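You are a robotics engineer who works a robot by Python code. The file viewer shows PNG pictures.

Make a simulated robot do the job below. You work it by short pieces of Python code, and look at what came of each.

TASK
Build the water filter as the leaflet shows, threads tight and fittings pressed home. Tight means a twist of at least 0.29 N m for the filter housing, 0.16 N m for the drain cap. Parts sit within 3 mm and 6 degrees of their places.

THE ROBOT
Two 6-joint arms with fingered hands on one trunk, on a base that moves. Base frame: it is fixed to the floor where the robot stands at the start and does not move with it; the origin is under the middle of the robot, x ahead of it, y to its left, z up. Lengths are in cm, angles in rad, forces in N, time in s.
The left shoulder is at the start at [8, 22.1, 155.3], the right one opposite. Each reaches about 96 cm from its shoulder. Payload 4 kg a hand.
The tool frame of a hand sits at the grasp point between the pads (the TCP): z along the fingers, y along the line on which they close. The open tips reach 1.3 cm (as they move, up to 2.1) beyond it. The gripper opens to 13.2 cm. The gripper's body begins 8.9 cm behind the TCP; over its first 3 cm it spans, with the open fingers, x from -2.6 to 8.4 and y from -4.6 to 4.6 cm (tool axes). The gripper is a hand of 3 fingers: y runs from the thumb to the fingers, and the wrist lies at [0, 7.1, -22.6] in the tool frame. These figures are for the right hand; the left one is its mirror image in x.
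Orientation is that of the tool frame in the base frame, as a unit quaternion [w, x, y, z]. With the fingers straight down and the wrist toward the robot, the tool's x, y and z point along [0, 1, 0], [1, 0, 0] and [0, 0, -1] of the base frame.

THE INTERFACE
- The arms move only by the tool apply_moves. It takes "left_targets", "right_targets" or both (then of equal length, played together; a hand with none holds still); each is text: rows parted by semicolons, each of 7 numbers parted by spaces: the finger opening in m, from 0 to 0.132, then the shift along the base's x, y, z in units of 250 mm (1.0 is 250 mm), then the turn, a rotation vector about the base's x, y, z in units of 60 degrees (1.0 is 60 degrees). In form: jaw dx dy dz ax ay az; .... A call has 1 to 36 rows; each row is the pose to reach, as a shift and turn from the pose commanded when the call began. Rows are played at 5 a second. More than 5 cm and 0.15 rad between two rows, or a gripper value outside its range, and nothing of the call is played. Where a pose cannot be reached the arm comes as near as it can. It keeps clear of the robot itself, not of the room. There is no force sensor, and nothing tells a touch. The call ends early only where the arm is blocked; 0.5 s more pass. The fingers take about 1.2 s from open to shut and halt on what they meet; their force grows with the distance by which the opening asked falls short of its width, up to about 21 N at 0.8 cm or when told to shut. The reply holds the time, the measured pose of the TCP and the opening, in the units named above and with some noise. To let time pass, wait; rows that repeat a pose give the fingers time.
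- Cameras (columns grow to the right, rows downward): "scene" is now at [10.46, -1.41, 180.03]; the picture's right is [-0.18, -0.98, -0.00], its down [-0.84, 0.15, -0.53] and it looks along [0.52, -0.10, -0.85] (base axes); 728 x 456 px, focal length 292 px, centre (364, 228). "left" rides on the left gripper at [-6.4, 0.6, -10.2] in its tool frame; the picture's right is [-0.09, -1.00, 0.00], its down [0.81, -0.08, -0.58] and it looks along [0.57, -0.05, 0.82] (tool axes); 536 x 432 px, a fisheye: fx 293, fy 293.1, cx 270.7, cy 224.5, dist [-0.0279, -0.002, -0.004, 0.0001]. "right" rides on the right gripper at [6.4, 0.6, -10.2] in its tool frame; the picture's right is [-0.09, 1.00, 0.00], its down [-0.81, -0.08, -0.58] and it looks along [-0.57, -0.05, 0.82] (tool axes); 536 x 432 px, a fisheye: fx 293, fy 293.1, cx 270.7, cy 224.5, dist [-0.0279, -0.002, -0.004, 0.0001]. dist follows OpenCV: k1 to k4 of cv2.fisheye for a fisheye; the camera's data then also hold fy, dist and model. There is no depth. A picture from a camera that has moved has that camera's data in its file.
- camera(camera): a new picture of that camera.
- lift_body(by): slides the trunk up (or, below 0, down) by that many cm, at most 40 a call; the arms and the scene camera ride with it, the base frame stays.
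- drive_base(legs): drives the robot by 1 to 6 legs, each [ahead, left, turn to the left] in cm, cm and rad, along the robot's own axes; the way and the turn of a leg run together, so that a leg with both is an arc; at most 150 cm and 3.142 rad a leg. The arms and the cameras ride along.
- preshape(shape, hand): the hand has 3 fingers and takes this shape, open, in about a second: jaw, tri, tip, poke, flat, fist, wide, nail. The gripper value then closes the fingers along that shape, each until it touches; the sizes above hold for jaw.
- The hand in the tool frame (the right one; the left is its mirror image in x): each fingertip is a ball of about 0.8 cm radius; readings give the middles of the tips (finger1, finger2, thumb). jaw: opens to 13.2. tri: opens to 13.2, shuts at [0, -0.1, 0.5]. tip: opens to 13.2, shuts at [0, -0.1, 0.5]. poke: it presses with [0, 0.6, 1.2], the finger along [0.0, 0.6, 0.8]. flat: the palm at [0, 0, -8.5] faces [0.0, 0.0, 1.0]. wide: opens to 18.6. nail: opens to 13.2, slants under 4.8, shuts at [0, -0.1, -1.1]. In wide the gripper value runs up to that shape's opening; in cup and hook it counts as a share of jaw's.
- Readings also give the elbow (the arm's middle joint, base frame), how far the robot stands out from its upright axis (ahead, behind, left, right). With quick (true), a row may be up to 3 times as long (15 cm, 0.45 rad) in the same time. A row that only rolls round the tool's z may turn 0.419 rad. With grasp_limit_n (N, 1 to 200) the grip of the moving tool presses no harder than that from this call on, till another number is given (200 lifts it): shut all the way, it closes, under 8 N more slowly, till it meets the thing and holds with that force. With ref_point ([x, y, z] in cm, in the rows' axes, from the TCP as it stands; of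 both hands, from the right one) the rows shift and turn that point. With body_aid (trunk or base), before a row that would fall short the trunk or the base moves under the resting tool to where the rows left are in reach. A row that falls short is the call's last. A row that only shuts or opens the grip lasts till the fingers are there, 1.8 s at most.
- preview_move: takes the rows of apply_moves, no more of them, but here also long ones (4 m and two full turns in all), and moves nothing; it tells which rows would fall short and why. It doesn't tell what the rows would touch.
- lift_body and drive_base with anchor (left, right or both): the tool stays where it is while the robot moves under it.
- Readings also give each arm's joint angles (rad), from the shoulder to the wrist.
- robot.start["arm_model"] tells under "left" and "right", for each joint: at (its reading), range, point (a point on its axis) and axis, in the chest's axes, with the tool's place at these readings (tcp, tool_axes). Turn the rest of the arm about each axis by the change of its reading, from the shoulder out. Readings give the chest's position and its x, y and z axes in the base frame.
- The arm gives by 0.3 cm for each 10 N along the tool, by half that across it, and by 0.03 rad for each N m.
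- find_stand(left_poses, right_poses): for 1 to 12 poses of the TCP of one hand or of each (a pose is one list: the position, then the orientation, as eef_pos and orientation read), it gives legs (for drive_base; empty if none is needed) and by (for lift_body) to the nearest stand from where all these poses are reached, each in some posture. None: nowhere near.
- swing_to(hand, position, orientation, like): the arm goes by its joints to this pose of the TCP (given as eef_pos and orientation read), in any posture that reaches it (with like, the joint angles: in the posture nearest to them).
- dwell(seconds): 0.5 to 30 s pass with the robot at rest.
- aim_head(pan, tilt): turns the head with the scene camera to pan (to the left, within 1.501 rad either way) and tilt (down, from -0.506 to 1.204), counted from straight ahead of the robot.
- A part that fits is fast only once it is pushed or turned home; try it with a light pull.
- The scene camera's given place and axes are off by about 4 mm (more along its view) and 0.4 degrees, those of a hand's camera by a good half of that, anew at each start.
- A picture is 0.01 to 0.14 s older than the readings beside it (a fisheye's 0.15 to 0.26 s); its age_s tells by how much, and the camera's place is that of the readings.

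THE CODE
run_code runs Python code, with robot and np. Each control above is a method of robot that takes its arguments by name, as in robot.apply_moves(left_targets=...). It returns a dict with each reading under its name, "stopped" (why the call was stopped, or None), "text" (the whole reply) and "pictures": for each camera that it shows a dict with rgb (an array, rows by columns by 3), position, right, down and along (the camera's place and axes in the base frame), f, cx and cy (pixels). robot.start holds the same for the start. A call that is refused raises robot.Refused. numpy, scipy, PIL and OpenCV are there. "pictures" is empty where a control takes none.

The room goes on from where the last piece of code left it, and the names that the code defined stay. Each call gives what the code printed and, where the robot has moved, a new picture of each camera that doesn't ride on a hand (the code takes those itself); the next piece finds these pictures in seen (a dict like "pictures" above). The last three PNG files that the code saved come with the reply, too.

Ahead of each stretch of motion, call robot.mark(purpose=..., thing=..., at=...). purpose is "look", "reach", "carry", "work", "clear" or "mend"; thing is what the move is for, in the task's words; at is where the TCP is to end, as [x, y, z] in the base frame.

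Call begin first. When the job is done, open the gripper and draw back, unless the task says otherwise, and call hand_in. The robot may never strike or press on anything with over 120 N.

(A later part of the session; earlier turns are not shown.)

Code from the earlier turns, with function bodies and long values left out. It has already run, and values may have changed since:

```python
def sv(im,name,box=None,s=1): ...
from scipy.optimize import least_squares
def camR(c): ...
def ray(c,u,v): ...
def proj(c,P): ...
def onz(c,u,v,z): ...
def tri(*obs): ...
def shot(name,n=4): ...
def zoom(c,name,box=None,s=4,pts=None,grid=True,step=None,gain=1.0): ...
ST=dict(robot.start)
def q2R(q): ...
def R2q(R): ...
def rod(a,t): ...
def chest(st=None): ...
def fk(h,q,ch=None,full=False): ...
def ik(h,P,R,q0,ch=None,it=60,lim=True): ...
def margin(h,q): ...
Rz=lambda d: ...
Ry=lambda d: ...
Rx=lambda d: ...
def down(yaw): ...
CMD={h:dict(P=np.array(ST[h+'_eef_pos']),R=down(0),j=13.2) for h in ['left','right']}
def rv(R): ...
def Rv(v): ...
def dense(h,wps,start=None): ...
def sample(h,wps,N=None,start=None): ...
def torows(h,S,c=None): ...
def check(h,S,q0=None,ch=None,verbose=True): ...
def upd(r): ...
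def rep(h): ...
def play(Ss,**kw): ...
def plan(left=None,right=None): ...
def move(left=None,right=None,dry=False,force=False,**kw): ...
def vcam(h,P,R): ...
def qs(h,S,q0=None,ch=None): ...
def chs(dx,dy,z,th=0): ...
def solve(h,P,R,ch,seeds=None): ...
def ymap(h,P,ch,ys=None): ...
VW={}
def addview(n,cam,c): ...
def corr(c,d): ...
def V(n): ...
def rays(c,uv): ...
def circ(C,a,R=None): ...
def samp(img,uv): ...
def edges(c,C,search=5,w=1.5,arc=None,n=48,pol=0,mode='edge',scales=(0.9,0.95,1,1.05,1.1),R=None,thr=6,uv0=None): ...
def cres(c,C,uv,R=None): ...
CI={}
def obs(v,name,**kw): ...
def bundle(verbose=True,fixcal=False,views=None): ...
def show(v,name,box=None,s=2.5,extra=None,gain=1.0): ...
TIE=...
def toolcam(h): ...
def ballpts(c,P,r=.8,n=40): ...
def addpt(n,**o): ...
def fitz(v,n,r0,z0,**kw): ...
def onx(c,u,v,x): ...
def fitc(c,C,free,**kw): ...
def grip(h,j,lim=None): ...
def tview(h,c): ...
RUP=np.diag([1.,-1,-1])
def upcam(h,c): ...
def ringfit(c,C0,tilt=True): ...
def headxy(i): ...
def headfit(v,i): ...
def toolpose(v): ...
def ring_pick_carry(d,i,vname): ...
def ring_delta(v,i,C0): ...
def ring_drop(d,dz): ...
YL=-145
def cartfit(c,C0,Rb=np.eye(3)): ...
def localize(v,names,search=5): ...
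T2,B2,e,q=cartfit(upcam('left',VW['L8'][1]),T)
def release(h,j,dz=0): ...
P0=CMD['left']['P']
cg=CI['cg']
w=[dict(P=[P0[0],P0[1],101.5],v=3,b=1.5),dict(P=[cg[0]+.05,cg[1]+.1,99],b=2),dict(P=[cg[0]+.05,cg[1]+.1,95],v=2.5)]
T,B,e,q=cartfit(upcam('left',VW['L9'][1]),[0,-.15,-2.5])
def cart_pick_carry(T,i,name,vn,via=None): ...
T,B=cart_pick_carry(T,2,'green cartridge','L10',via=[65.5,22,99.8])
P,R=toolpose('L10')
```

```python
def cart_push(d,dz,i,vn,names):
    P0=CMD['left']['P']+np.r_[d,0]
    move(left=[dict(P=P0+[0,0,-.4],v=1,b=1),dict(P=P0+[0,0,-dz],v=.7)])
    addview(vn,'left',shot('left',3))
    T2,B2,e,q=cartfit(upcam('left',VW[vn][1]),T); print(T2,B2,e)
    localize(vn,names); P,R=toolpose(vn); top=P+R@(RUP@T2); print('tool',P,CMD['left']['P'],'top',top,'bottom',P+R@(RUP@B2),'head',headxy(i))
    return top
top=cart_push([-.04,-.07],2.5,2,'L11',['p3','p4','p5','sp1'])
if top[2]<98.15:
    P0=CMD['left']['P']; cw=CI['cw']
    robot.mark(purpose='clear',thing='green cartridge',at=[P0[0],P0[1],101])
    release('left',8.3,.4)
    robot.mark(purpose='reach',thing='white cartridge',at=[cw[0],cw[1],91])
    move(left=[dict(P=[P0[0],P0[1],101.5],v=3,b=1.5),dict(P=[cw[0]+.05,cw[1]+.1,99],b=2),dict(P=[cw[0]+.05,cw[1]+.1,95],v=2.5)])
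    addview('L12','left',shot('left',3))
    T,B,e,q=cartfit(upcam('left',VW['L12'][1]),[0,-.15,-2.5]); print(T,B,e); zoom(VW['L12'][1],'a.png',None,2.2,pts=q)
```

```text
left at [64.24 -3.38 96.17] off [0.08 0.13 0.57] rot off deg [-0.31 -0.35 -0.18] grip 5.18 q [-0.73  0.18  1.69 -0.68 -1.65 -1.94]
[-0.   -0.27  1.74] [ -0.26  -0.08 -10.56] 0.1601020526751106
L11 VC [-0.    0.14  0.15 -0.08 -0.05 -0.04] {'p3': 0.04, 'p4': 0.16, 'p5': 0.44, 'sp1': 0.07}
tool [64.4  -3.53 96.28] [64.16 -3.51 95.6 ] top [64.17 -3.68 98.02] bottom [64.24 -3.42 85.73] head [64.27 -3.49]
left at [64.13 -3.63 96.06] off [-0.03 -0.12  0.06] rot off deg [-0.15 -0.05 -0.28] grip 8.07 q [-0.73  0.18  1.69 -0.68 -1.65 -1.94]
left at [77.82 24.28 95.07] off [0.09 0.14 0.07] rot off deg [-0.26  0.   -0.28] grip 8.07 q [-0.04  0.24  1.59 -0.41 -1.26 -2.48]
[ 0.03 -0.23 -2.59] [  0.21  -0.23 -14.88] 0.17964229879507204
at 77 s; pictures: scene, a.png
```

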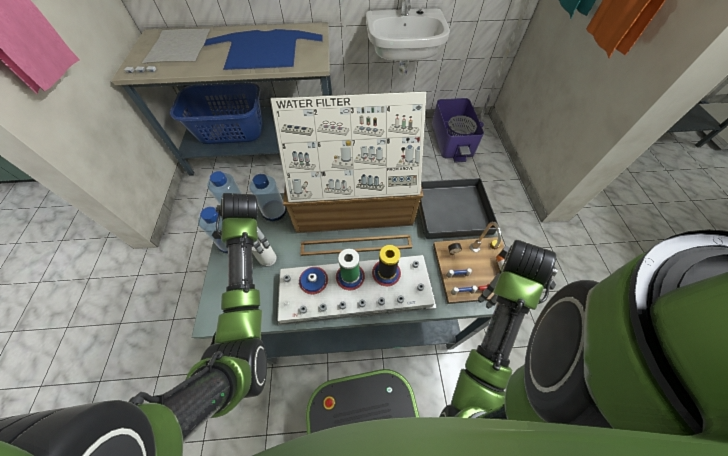

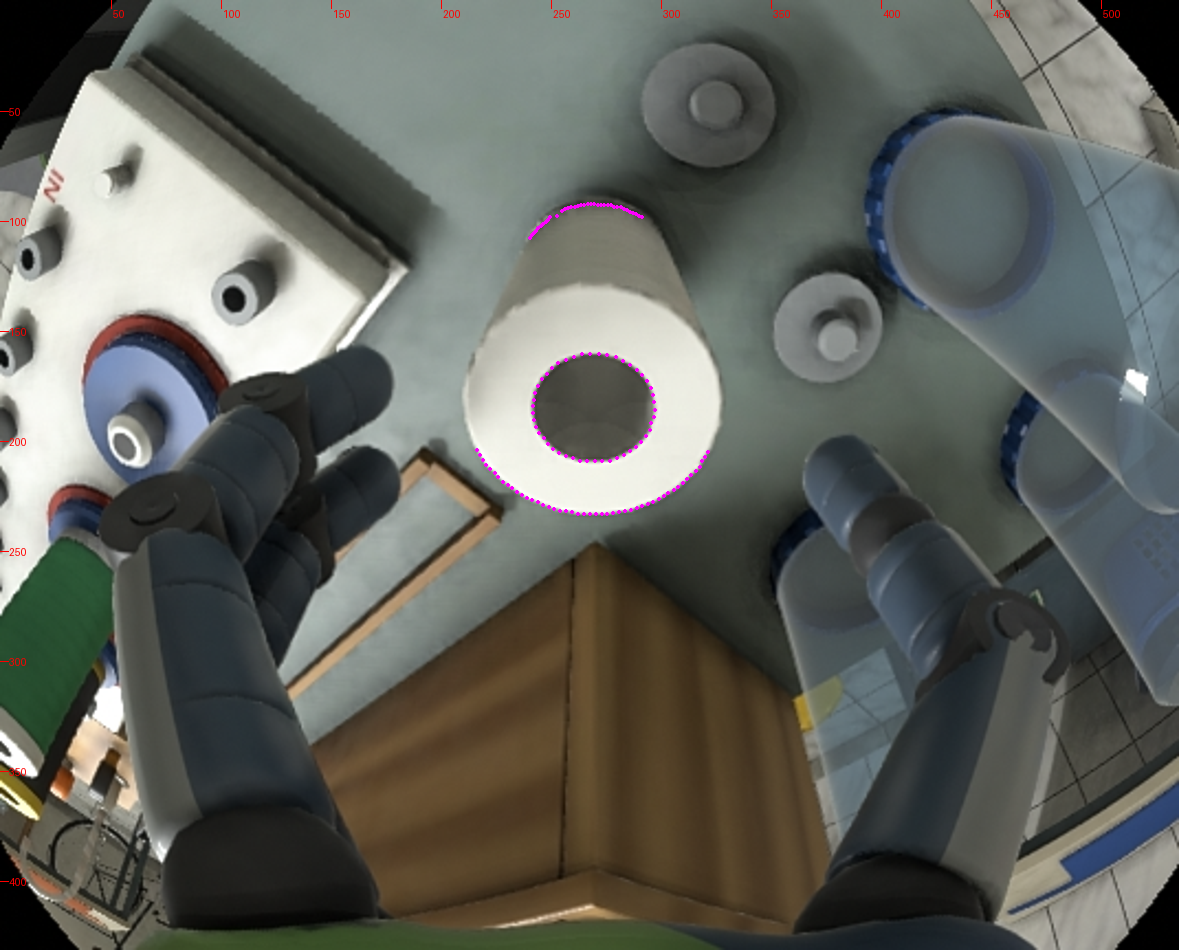

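```python
T,B=cart_pick_carry(T,1,'white cartridge','L13')
localize('L13',['p1','p2','p3','pg'])
P,R=toolpose('L13'); print('tool',P,CMD['left']['P'],'top',P+R@(RUP@T),'bottom',P+R@(RUP@B),'head',headxy(1))
```

```text
left at [77.83 24.14 90.89] off [0.08 0.07 0.1 ] rot off deg [-0.15 -0.05 -0.28] grip 8.07 q [-0.04  0.23  1.47 -0.43 -1.15 -2.43]
left at [77.82 24.22 90.71] off [ 0.07  0.15 -0.08] rot off deg [-0.26  0.   -0.28] grip 5.12 q [-0.04  0.23  1.47 -0.43 -1.15 -2.43]
tips [[-1.19, 3.46, 0.53], [1.14, 3.33, 0.41], [0.05, -3.35, 0.28]]
in hand [-0.21 -0.2   1.82] [ -0.28  -0.14 -10.48] 0.14290344523876355
left at [65.13  8.61 98.29] off [-0.    0.06  0.19] rot off deg [-0.15 -0.05 -0.28] grip 5.11 q [-0.47  0.04  1.93 -0.6  -1.59 -2.19]
[-0.22 -0.23  1.84] [ -0.29  -0.1  -10.46] 0.14047675036784354
L13 VC [-0.02  0.14  0.01 -0.01  0.04 -0.  ] {'p1': 0.12, 'p2': 0.03, 'p3': 0.08, 'pg': 0.32}
tool [65.29  8.58 98.32] [65.13  8.55 98.1 ] top [ 64.97   8.63 100.16] bottom [65.07  8.74 87.86] head [65.2   8.49]
at 82 s; pictures: scene, a.png
```

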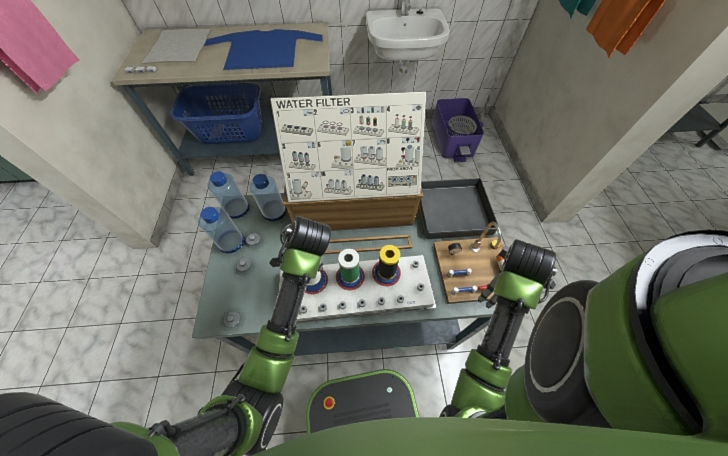

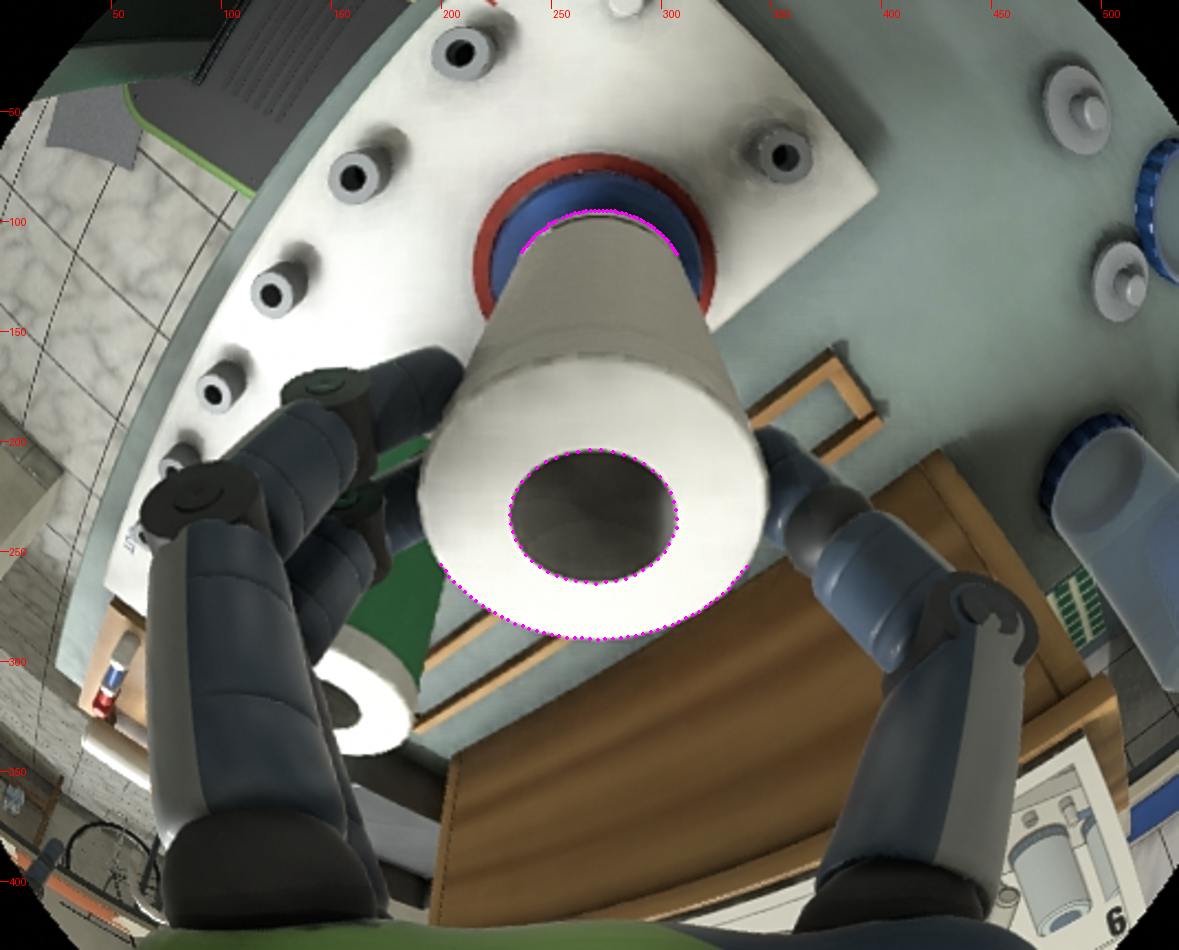

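```python
top=cart_push([.13,-.17],2.6,1,'L14',['p1','p2','p3','pg'])
for k in ['k1','k2','k3']:
    CI['d'+k[1]]=np.r_[CI[k][:2],81.5,2.3]
for v,ns in dict(L12=['2','3'],L9=['1','2'],L6=['3'],L5=['3'],L1=['1','2','3'],L0=['1','2'],L13=['2','3']).items():
    for n in ns:
        obs(v,'d'+n,search=4,thr=2,arc=(0,100) if not(v=='L9' and n=='2') else (60,50),scales=(.95,1,1.05)); obs(v,'k'+n,search=2,thr=2,scales=(1,),arc=(0,100))
TIE['d']=(['d1','d2','d3'],[2,3])
bundle(verbose=['d1','d2','d3','k1','k2','k3'])
zoom(VW['R4'][1],'a.png',(335,340,400,395),12,gain=1.5); zoom(VW['R6'][1],'b.png',(295,335,370,395),12,gain=1.4); show('L12','c.png',(280,10,420,190),6)
```

```text
left at [65.35  8.43 96.14] off [0.09 0.05 0.64] rot off deg [-0.21 -0.15 -0.28] grip 5.15 q [-0.47  0.03  1.87 -0.6  -1.53 -2.15]
[-0.21 -0.19  1.89] [ -0.35  -0.17 -10.41] 0.12529214256315935
L14 VC [-0.05  0.12  0.06 -0.02 -0.01  0.02] {'p1': 0.03, 'p2': 0.03, 'p3': 0.03, 'pg': 0.05}
tool [65.42  8.33 96.11] [65.26  8.38 95.5 ] top [65.14  8.4  98.  ] bottom [65.11  8.5  85.7 ] head [65.2   8.49]
cost 294.6 it 5
left [-0.16 -0.11 -0.2   0.16  0.16 -0.02] sd [0.04 0.08 0.11 0.07 0.06 0.06]
right [-0.08 -0.1  -0.37  0.18  0.09  0.09] sd [0.06 0.09 0.11 0.07 0.07 0.06]
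scene [-0.01  0.13 -0.52 -0.08  0.04 -0.  ] sd [0.36 0.35 0.32 0.23 0.23 0.22]
d1     [57.94 34.91 81.68  2.39] sd [0.05 0.05 0.15] L9:0.12 L1:0.12 L0:0.08
d2     [76.3  31.92 81.68  2.39] sd [0.05 0.05 0.14] L12:0.13 L9:0.17 L1:0.10 L0:0.14 L13:0.10
d3     [86.02 28.89 81.68  2.4 ] sd [0.06 0.05 0.14] L12:0.09 L6:0.08 L5:0.09 L1:0.15 L13:0.15
k1     [57.98 34.84 82.91  0.83] sd [0.05 0.05 0.14] L1:0.40 L2:0.32 L0:0.23 L9:0.43
k2     [76.3  31.93 82.91  0.85] sd [0.05 0.05 0.14] L1:0.30 L2:0.21 L0:0.29 L12:0.28 L9:0.41 L13:0.19
k3     [86.04 28.89 82.91  0.87] sd [0.06 0.05 0.14] L1:0.16 L2:0.14 L0:0.32 L5:0.12 L12:0.68 L6:0.20 L13:0.25
at 83 s; pictures: scene, a.png, b.png, c.png
```

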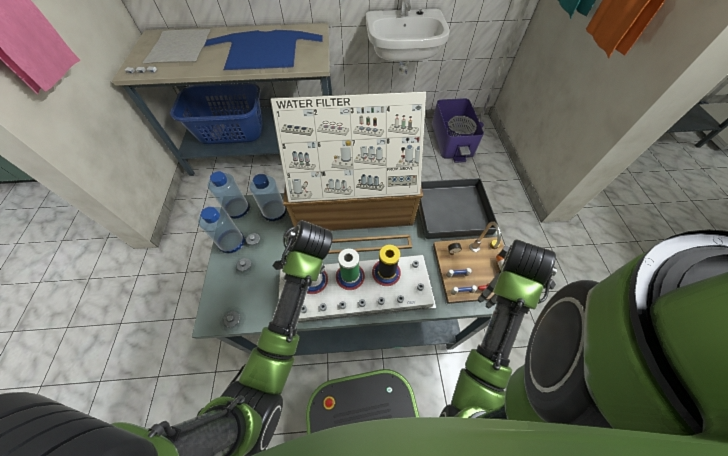

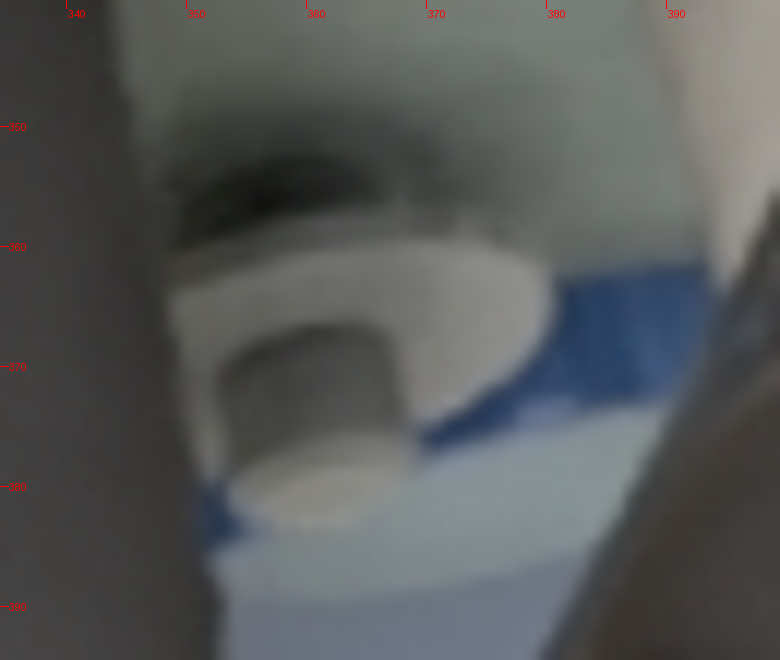

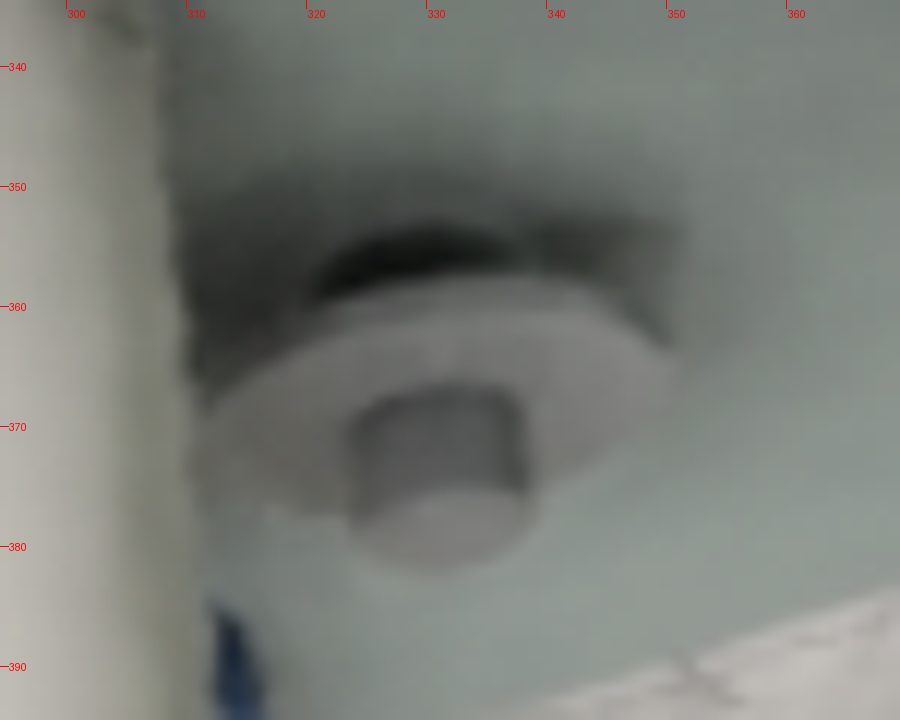

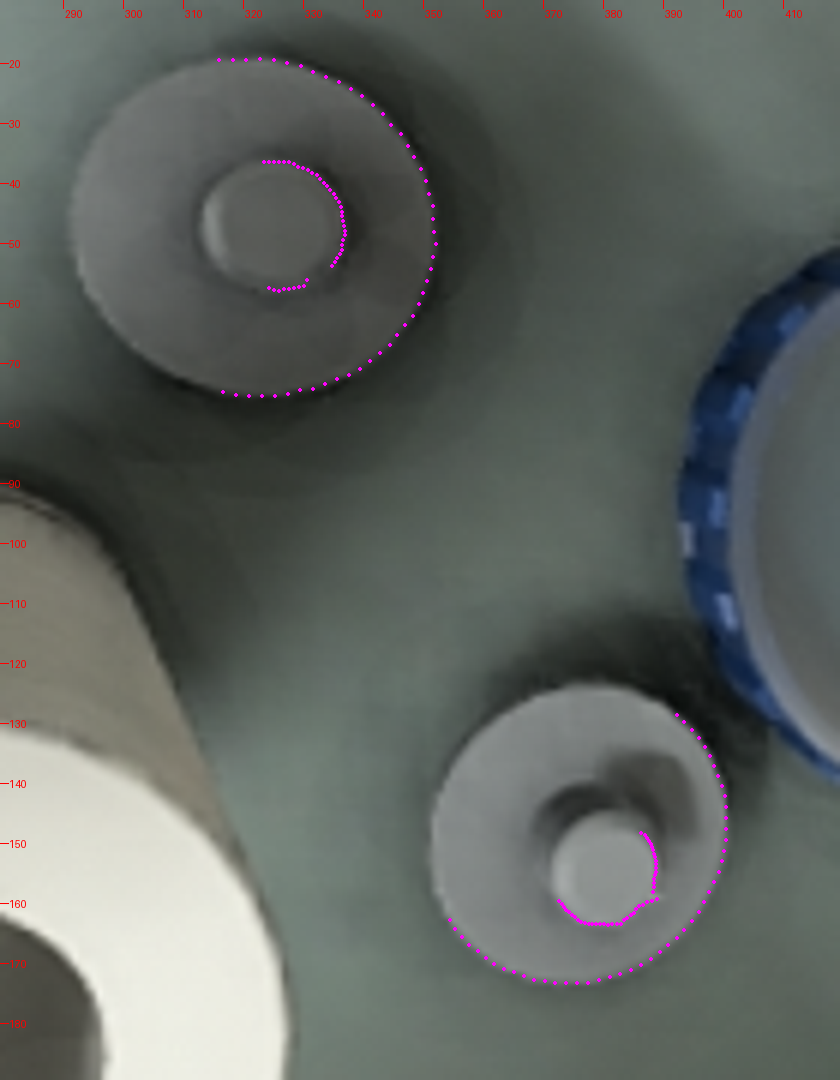

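```python
print('C knob',tri((V('L1'),484.5,245),(V('S2'),209,211)))
for v in ['L12','L9','L1','L0']:
    print(v,fitc(V(v),np.r_[88.5,39.5,80.15,4.75],[0,1],search=10,scales=(1,),w=2,arc=(180,60)))
zoom(VW['L1'][1],'a.png',(440,190,536,330),8); zoom(VW['L9'][1],'b.png',(440,240,536,400),7)
addview('S3','scene',shot('scene',6)); zoom(VW['S3'][1],'c.png',(190,160,340,290),8)
```

```text
C knob (array([87.84, 36.78, 98.16]), array([0.4, 0.4]))
L12 (array([87.21, 39.09, 80.15,  4.75]), 16, np.float64(0.6865780541798537))
L9 (array([87.66, 38.89, 80.15,  4.75]), 31, np.float64(0.45141257757175585))
L1 (array([88.18, 37.24, 80.15,  4.75]), 40, np.float64(0.17596188123710554))
L0 (array([87.62, 38.16, 80.15,  4.75]), 24, np.float64(0.6513803593316552))
at 83 s; pictures: a.png, b.png, c.png
```

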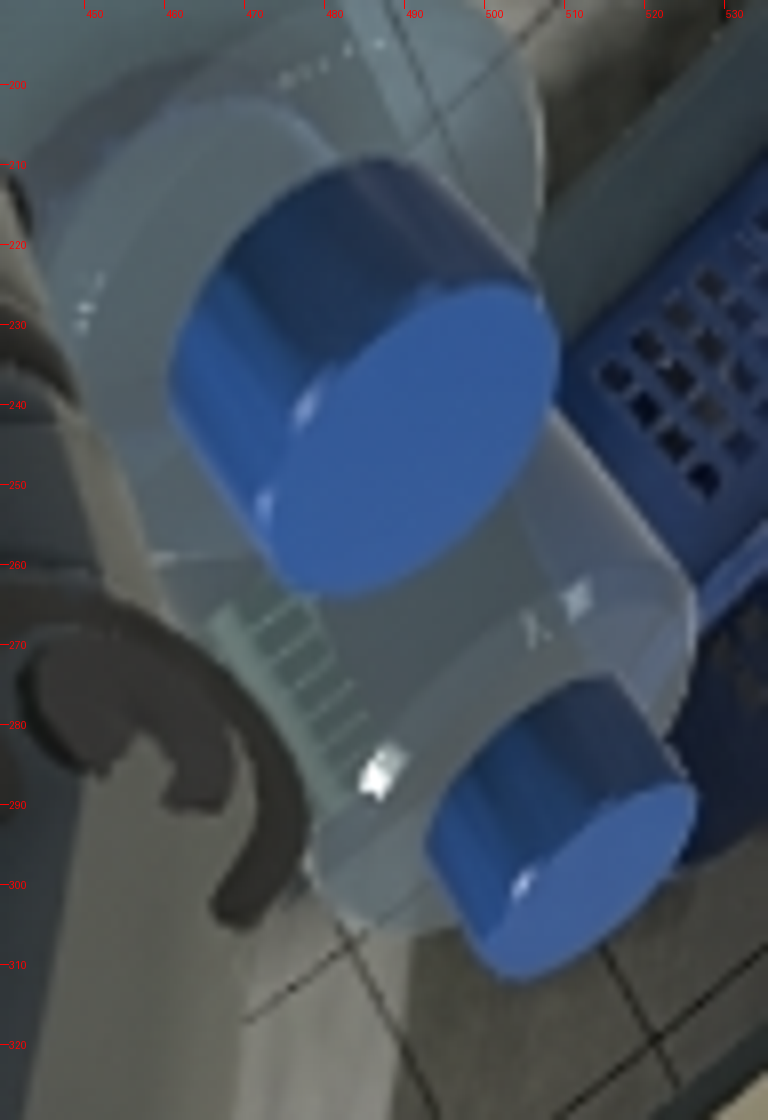

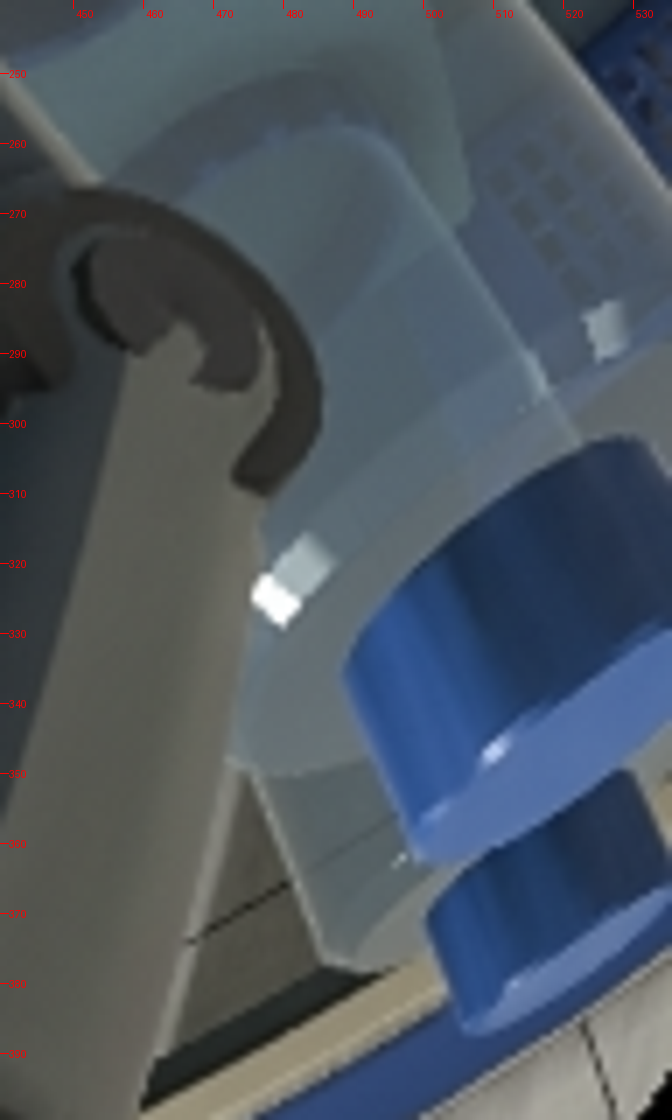

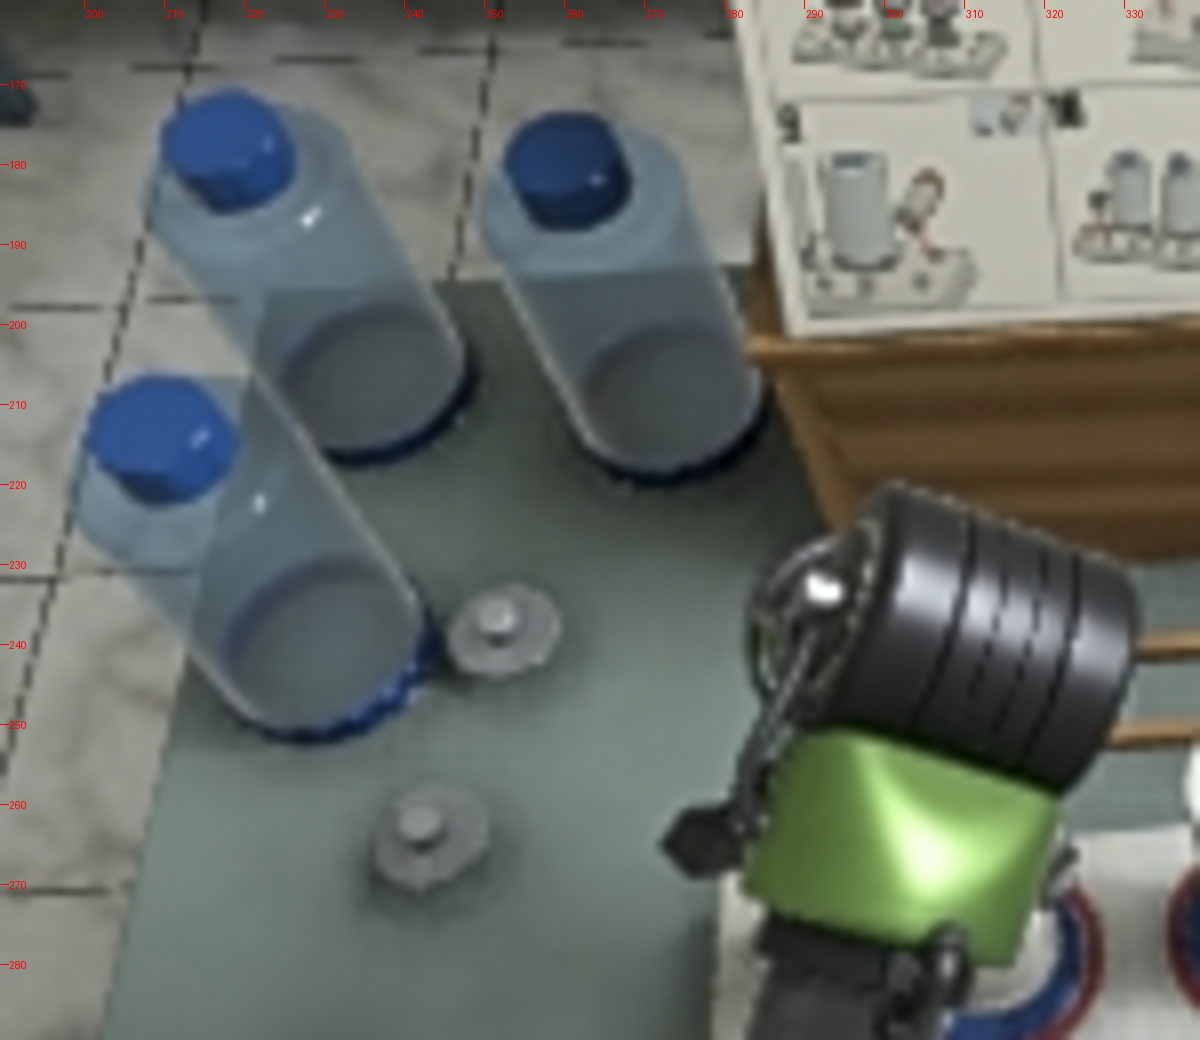

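```python
P0=CMD['left']['P']; d1=CI['d1']
robot.mark(purpose='clear',thing='white cartridge',at=[P0[0],P0[1],101])
release('left',8.0,.45)
G=d1[:2]-(down(YL)@np.array([0,.35,0]))[:2]+[-.1,0]
robot.mark(purpose='reach',thing='cartridge plug',at=[G[0],G[1],83])
w=[dict(P=[P0[0],P0[1],100.5],v=3,b=1.5),dict(P=[62,22,99.5],j=5,b=2),dict(P=[G[0],G[1],91],j=3.6,b=2),dict(P=[G[0],G[1],85.5],v=2.5)]
move(left=w,dry=True); move(left=w); print(ST['left_fingertips'])
addview('L15','left',shot('left',4))
def plugfit(c,C0,tilt=False,search=10,arcs=((0,50),(180,50)),knob=True):
    C=np.array(C0,float); R=np.eye(3)
    for it in range(2):
        sr=search if it==0 else 1
        if it==0:
            q=edges(c,np.r_[C,2.4],search=sr,scales=(.94,.97,1,1.03,1.06),w=2,thr=2)
            C=least_squares(lambda x:np.r_[cres(c,np.r_[x,2.4],q),(x-C)*.5],C,loss='soft_l1',f_scale=.3).x
        q1=np.vstack([edges(c,np.r_[C,2.4],search=0,scales=(1,),w=2.5 if it==0 else 1.5,thr=2,arc=a,R=R) for a in arcs if a[0]!=180])
        q3=np.vstack([edges(c,np.r_[C-R[:,2]*.4,2.4],search=0,scales=(1,),w=2.5 if it==0 else 1.5,thr=2,arc=a,R=R) for a in arcs if a[0]==180])
        q2=edges(c,np.r_[C+R[:,2]*1.23,.88],search=2,scales=(1,),w=1.5,thr=1.5,arc=(0,90),R=R) if knob else np.zeros((0,2))
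        def f(x):
            R=Rv(np.radians(np.r_[x[3:],0]))
            return np.r_[cres(c,np.r_[x[:3],2.4],q1,R),cres(c,np.r_[x[:3]-R[:,2]*.4,2.4],q3,R),cres(c,np.r_[x[:3]+R[:,2]*1.23,.88],q2,R)*.6 if len(q2) else [],x[3:]*(.05 if tilt else 30)]
        s=least_squares(f,np.r_[C,0,0],loss='soft_l1',f_scale=.3); C=s.x[:3]; R=Rv(np.radians(np.r_[s.x[3:],0]))
    return C,s.x[3:],np.sqrt(np.median(s.fun**2)),np.vstack([q1,q2,q3])
C,tl,e,q=plugfit(upcam('left',VW['L15'][1]),[0,-.35,-3.85],arcs=((0,100),(180,60))); print(C,tl,e)
zoom(VW['L15'][1],'a.png',(140,80,420,320),4.5,pts=q)
```

```text
left at [65.42  8.34 95.94] off [ 0.16 -0.04 -0.01] rot off deg [-0.15 -0.05 -0.28] grip 7.91 q [-0.47  0.03  1.88 -0.6  -1.54 -2.15]
left 13 rows; margin 0.21 err 0.0000 max dq 0.12 elbow z min 111 q [ 0.32 -0.25  1.84 -0.24 -0.93 -2.77]
left at [58.26 35.19 85.48] off [ 0.13  0.08 -0.02] rot off deg [-0.15 -0.05 -0.28] grip 3.65 q [ 0.33 -0.25  1.85 -0.22 -0.93 -2.79]
[[-1.22, 2.61, 0.56], [1.18, 2.69, 0.47], [0.02, -2.63, 0.32]]
[ 0.15 -0.38 -4.09] [ 0. -0.] 0.29823144680058794
at 88 s; pictures: scene, a.png
```

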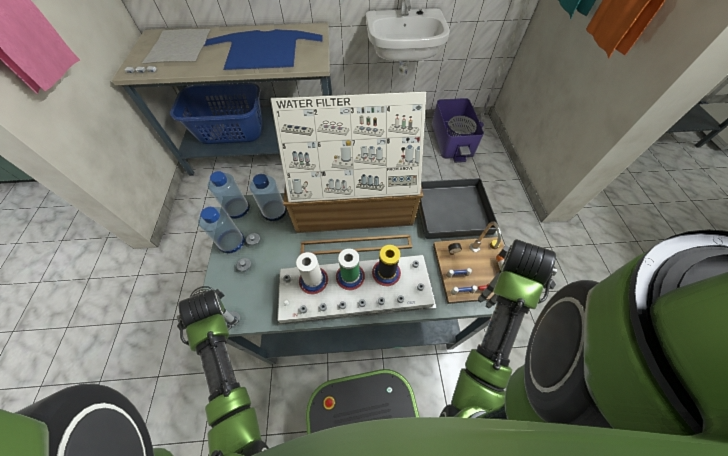

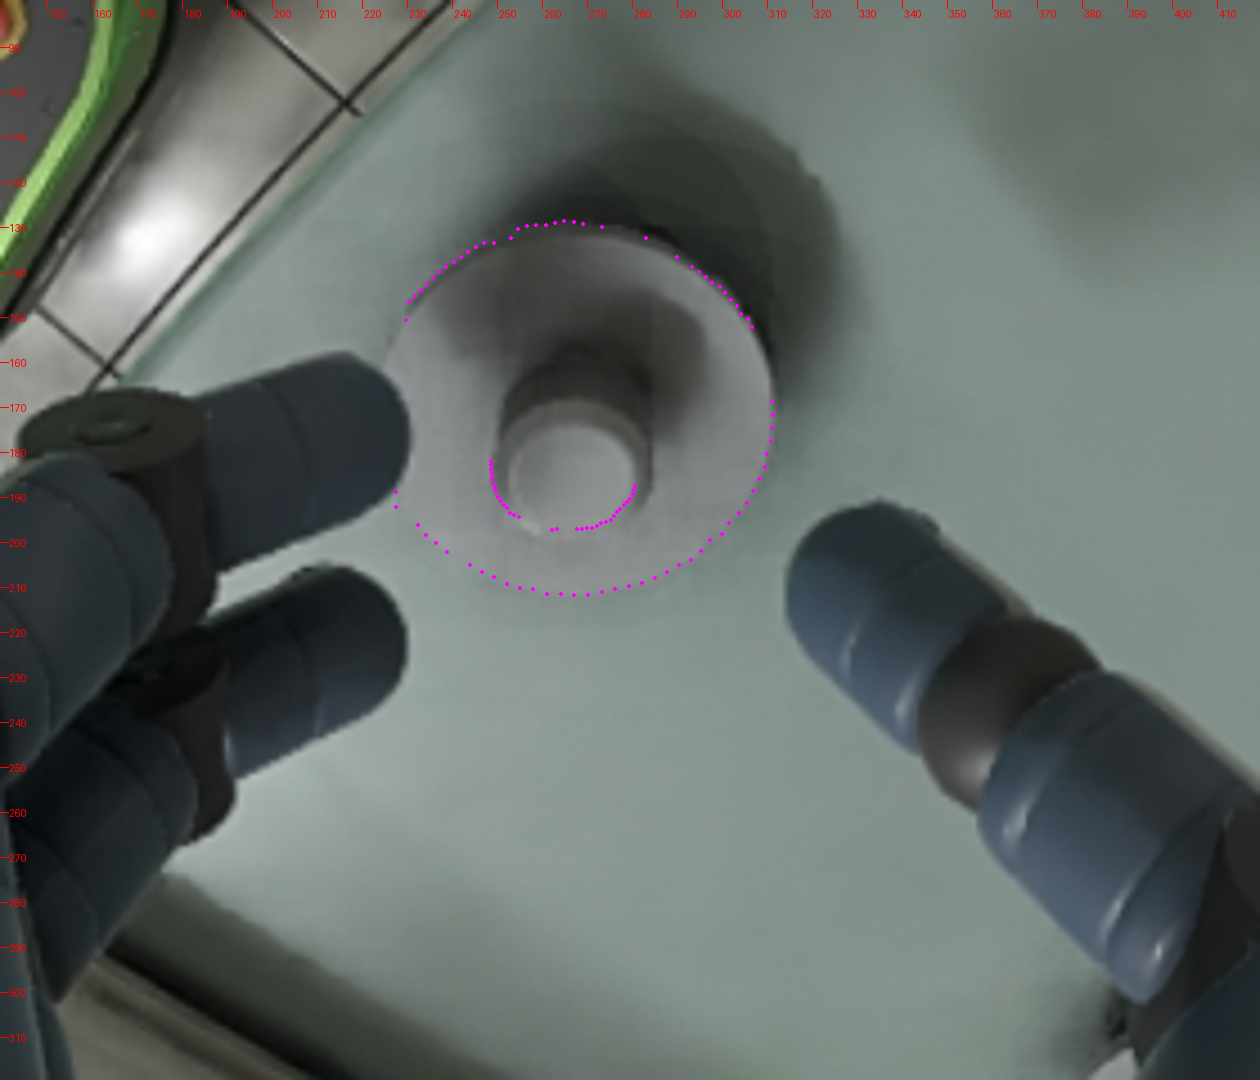

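```python
d=down(YL)@(RUP@np.array([.08,-.03,-2.52]))
move(left=[dict(P=CMD['left']['P']+d,v=1.5)])
grip('left',0,10)
addview('L16','left',shot('left',4))
C,tl,e,q=plugfit(upcam('left',VW['L16'][1]),[0,-.35,-1.4],search=5,arcs=((0,45),(180,55)),knob=False); print(C,tl,e)
zoom(VW['L16'][1],'a.png',(140,80,420,320),4.5,pts=q)
```

```text
left at [58.18 35.07 83.  ] off [0.03 0.04 0.02] rot off deg [-0.15 -0.05 -0.28] grip 3.65 q [ 0.33 -0.24  1.77 -0.23 -0.86 -2.77]
left at [58.22 35.03 83.22] off [0.07 0.   0.24] rot off deg [-0.31 -0.1  -0.28] grip 3.1 q [ 0.33 -0.24  1.77 -0.23 -0.86 -2.77]
tips [[-1.22, 2.61, 0.56], [1.12, 1.88, 0.56], [0.02, -2.63, 0.32]]
[ 0.53 -0.48 -1.72] [0. 0.] 0.441030389920464
at 90 s; pictures: scene, a.png
```

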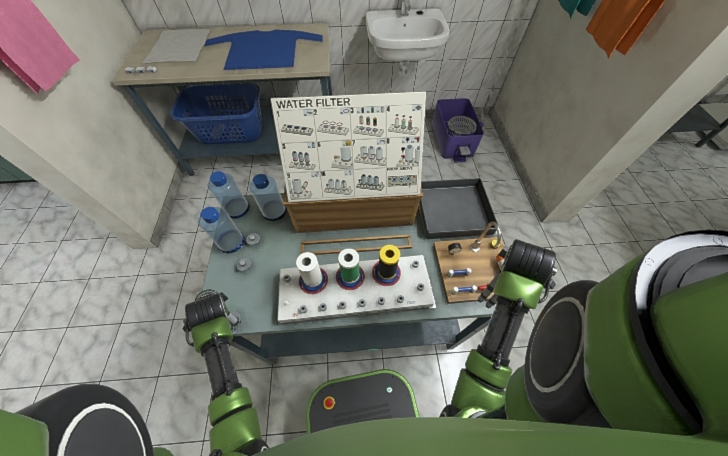

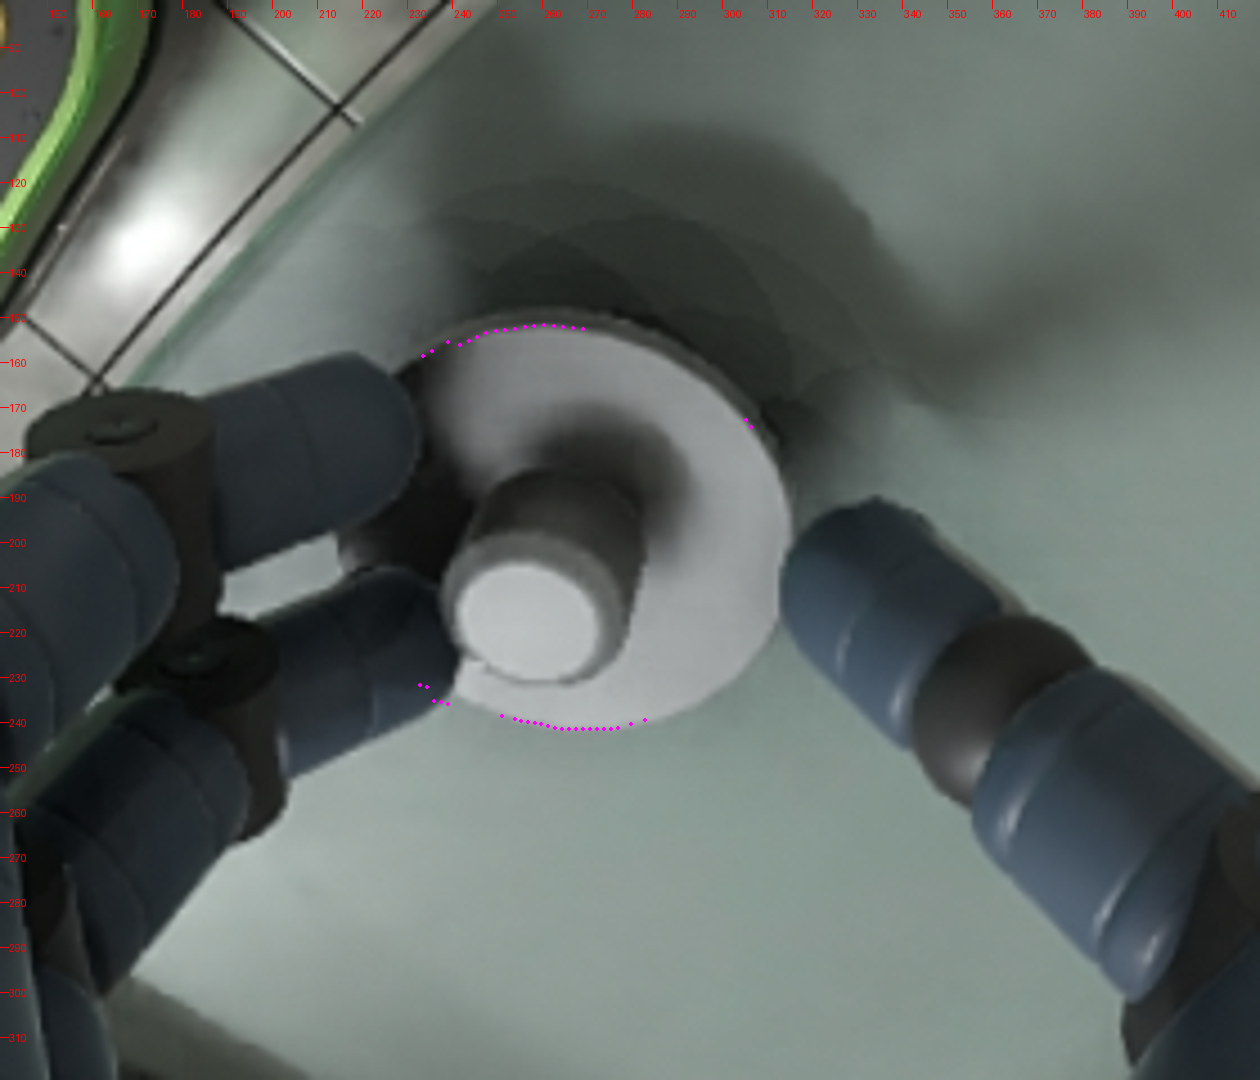

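```python
robot.mark(purpose='mend',thing='cartridge plug',at=list(CMD['left']['P']+[0,0,.4]))
c=CMD['left']; P0=c['P'].copy()
play({'left':[(P0+[0,0,.2],c['R'],3.6),(P0+[0,0,.4],c['R'],3.6),(P0+[0,0,.45],c['R'],3.6)]}); print(ST['left_fingertips'])
addview('L17','left',shot('left',6))
C,tl,e,q=plugfit(upcam('left',VW['L17'][1]),[0,-.35,-1.75],search=6,arcs=((0,45),(180,55)),knob=False); print(C,tl,e)
zoom(VW['L17'][1],'a.png',(200,130,340,260),9,pts=q,gain=1.3)
```

```text
left at [58.23 35.17 83.47] off [0.08 0.14 0.04] rot off deg [-0.15 -0.05 -0.28] grip 3.7 q [ 0.33 -0.25  1.78 -0.23 -0.87 -2.77]
[[-1.22, 2.61, 0.56], [1.24, 2.72, 0.56], [0.01, -2.77, 0.44]]
[ 0.18 -0.21 -1.64] [ 0. -0.] 0.20021907878468934
at 91 s; pictures: scene, a.png
```

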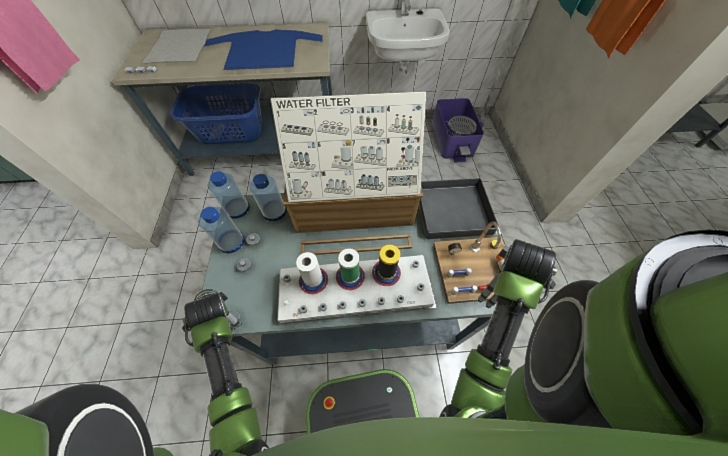

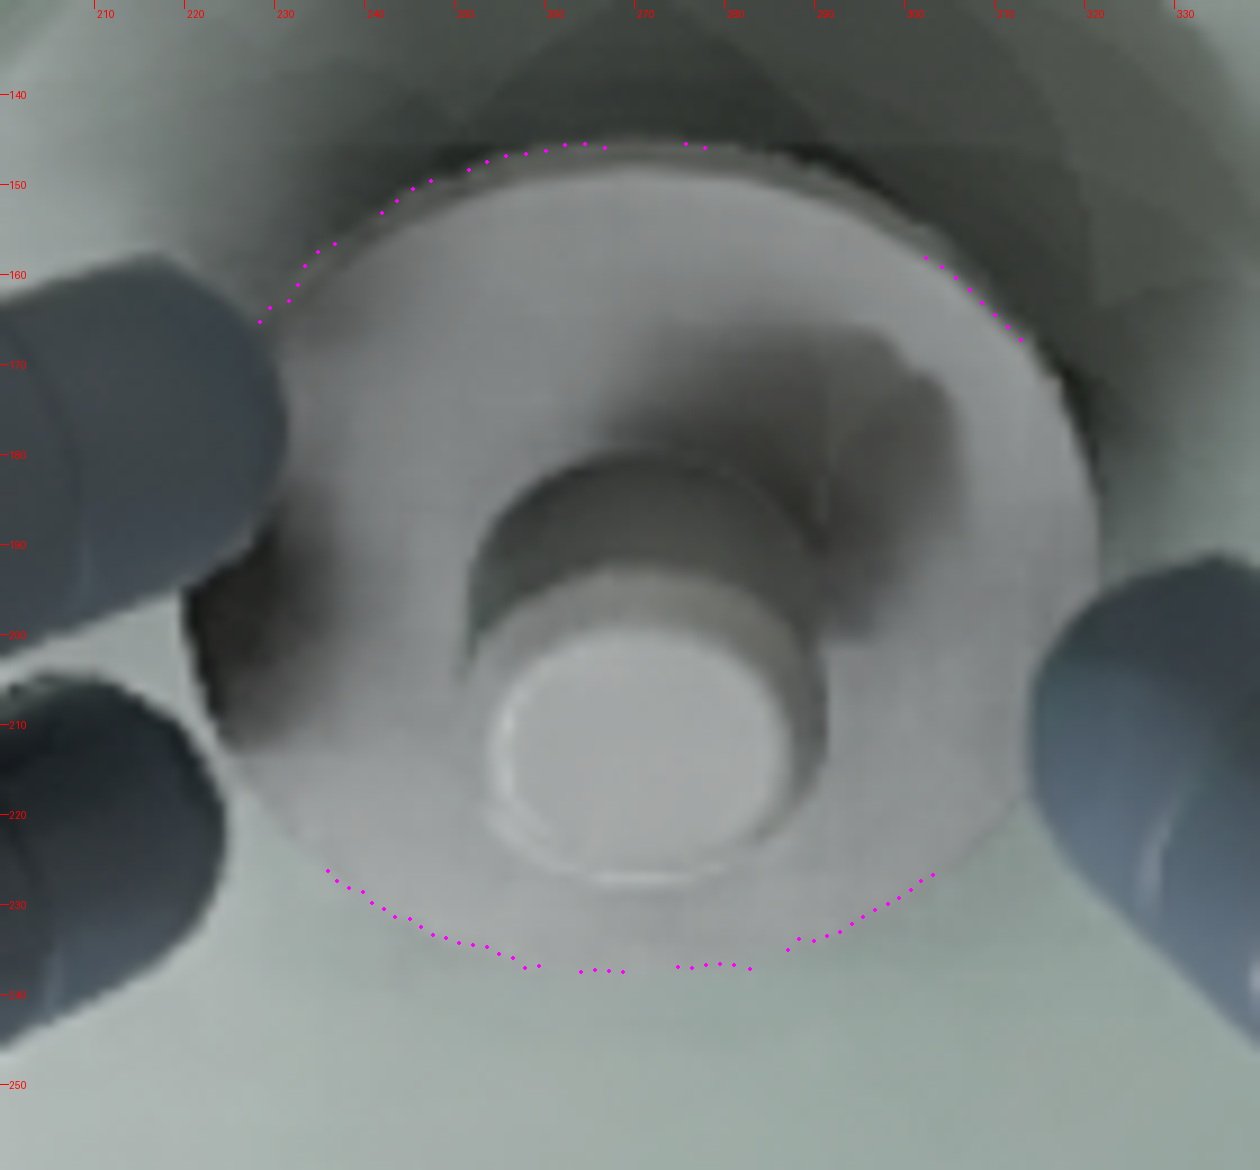

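```python
robot.mark(purpose='reach',thing='cartridge plug',at=list(CMD['left']['P']+[0,0,-.13]))
d=down(YL)@(RUP@np.array([.15,.1,-.13]))
c=CMD['left']; P0=c['P']+d
play({'left':[(P0,c['R'],3.6)]})
grip('left',0,7)
addview('L18','left',shot('left',6))
C,tl,e,q=plugfit(upcam('left',VW['L18'][1]),[0,-.35,-1.5],search=6,arcs=((0,30),(180,50)),knob=False); print(C,tl,e)
zoom(VW['L18'][1],'a.png',(180,120,360,280),7,pts=q,gain=1.3)
```

```text
left at [58.38 34.97 83.36] off [0.06 0.01 0.06] rot off deg [-0.15 -0.05 -0.28] grip 3.69 q [ 0.32 -0.24  1.78 -0.24 -0.87 -2.76]
left at [58.38 34.99 83.33] off [0.06 0.03 0.03] rot off deg [-0.15 -0.05 -0.28] grip 0.92 q [ 0.32 -0.24  1.78 -0.24 -0.87 -2.76]
tips [[-1.18, 1.31, 0.47], [1.18, 1.15, 0.51], [-0.07, -1.18, 0.39]]
[-0.12 -0.27 -1.43] [-0. -0.] 0.29687194497616354
at 93 s; pictures: scene, a.png
```

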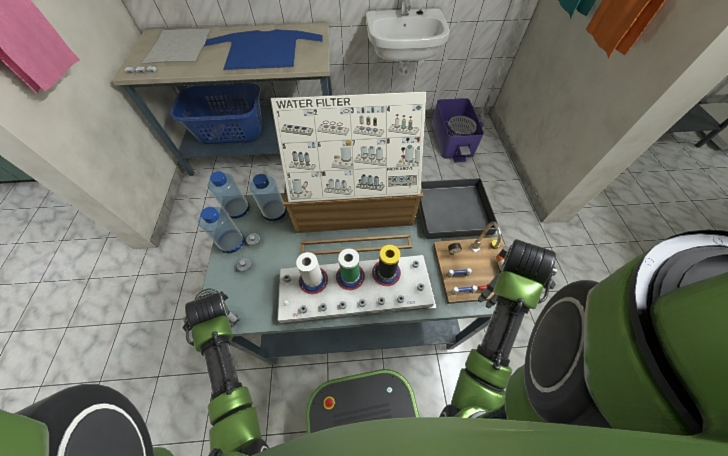

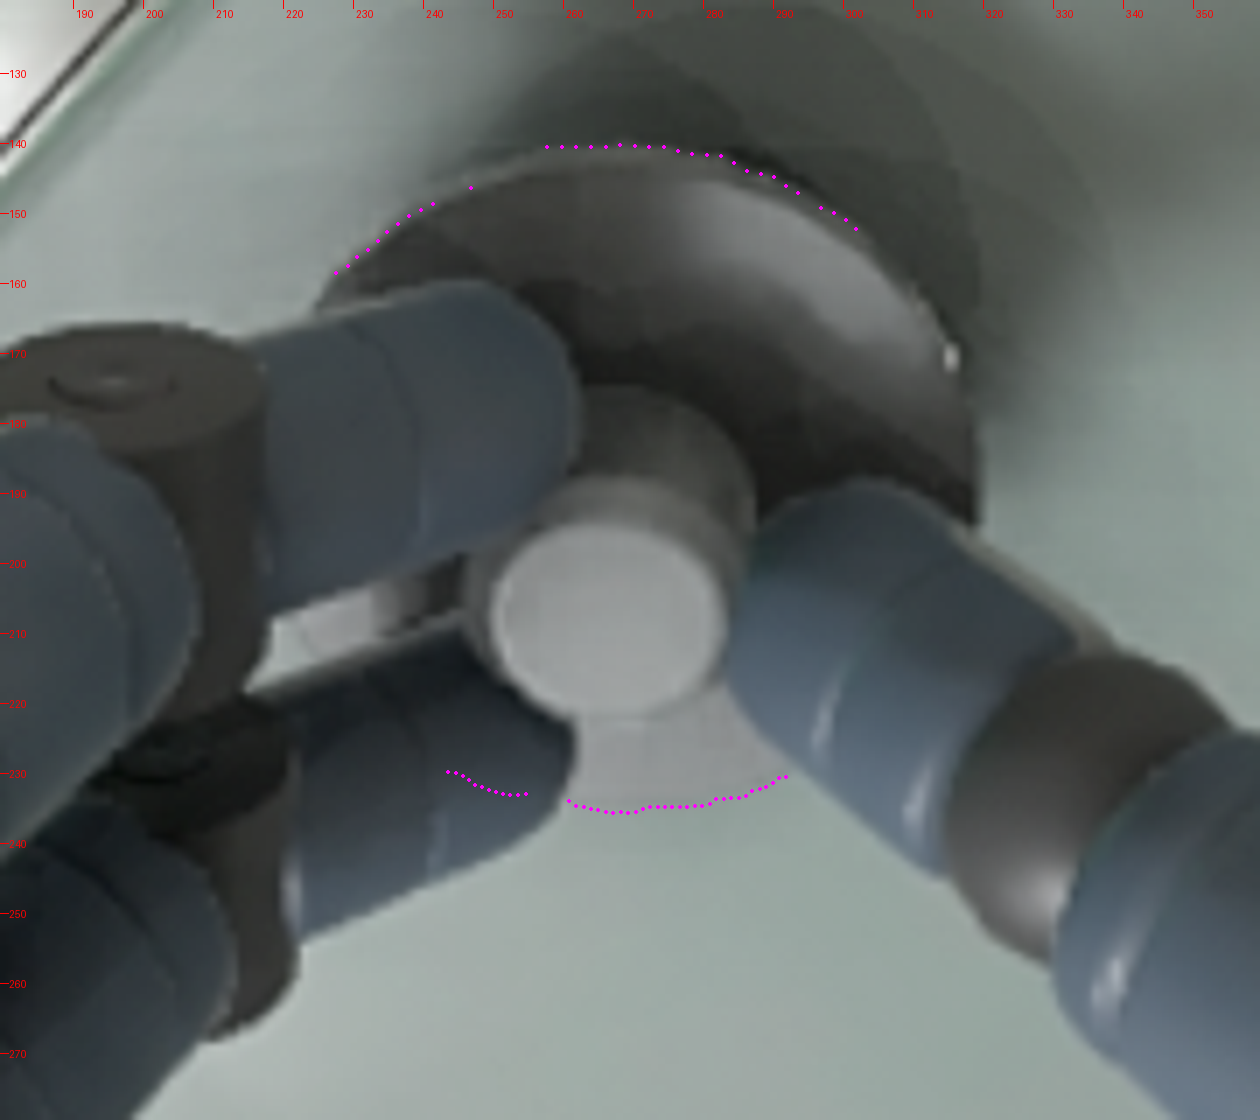

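```python
def plug_carry(C,i,vn,R=None,via=None):
    R=down(YL) if R is None else R
    H=headxy(i); off=R@(RUP@C); P0=CMD['left']['P']; G=H-off[:2]+[-.15,0.03]
    robot.mark(purpose='carry',thing='cartridge plug',at=[G[0],G[1],99.7])
    w=[dict(P=[P0[0],P0[1],88],v=2.5,b=2)]+(via or [dict(P=[P0[0]*.6+65*.4,22,101.5],b=2)])+[dict(P=[G[0],G[1],103],R=R,b=2),dict(P=[G[0],G[1],101.4],v=1.5)]
    move(left=w)
    addview(vn,'left',shot('left',6))
plug_carry(C,3,'L19')
C,tl,e,q=plugfit(upcam('left',VW['L19'][1]),C,search=2,arcs=((0,20),(180,50)),knob=False); print(C,tl,e,ST['left_fingertips'])
localize('L19',['p5','p6','sp2'][:2]+['p4'] if False else ['p5','p6'])
zoom(VW['L19'][1],'a.png',None,2.5,pts=q)
```

```text
left at [ 63.56 -15.28 101.54] off [0.12 0.03 0.14] rot off deg [-0.15 -0.05 -0.28] grip 0.94 q [-0.91  0.43  1.5  -0.72 -1.8  -1.84]
[-0.06 -0.3  -1.64] [ 0. -0.] 0.18788878575836693 [[-1.18, 1.31, 0.47], [1.19, 1.09, 0.54], [-0.07, -1.18, 0.39]]
L19 VC [-0.1   0.02  0.02 -0.01 -0.02 -0.01] {'p5': 0.04, 'p6': 0.03}
at 98 s; pictures: scene, a.png
```

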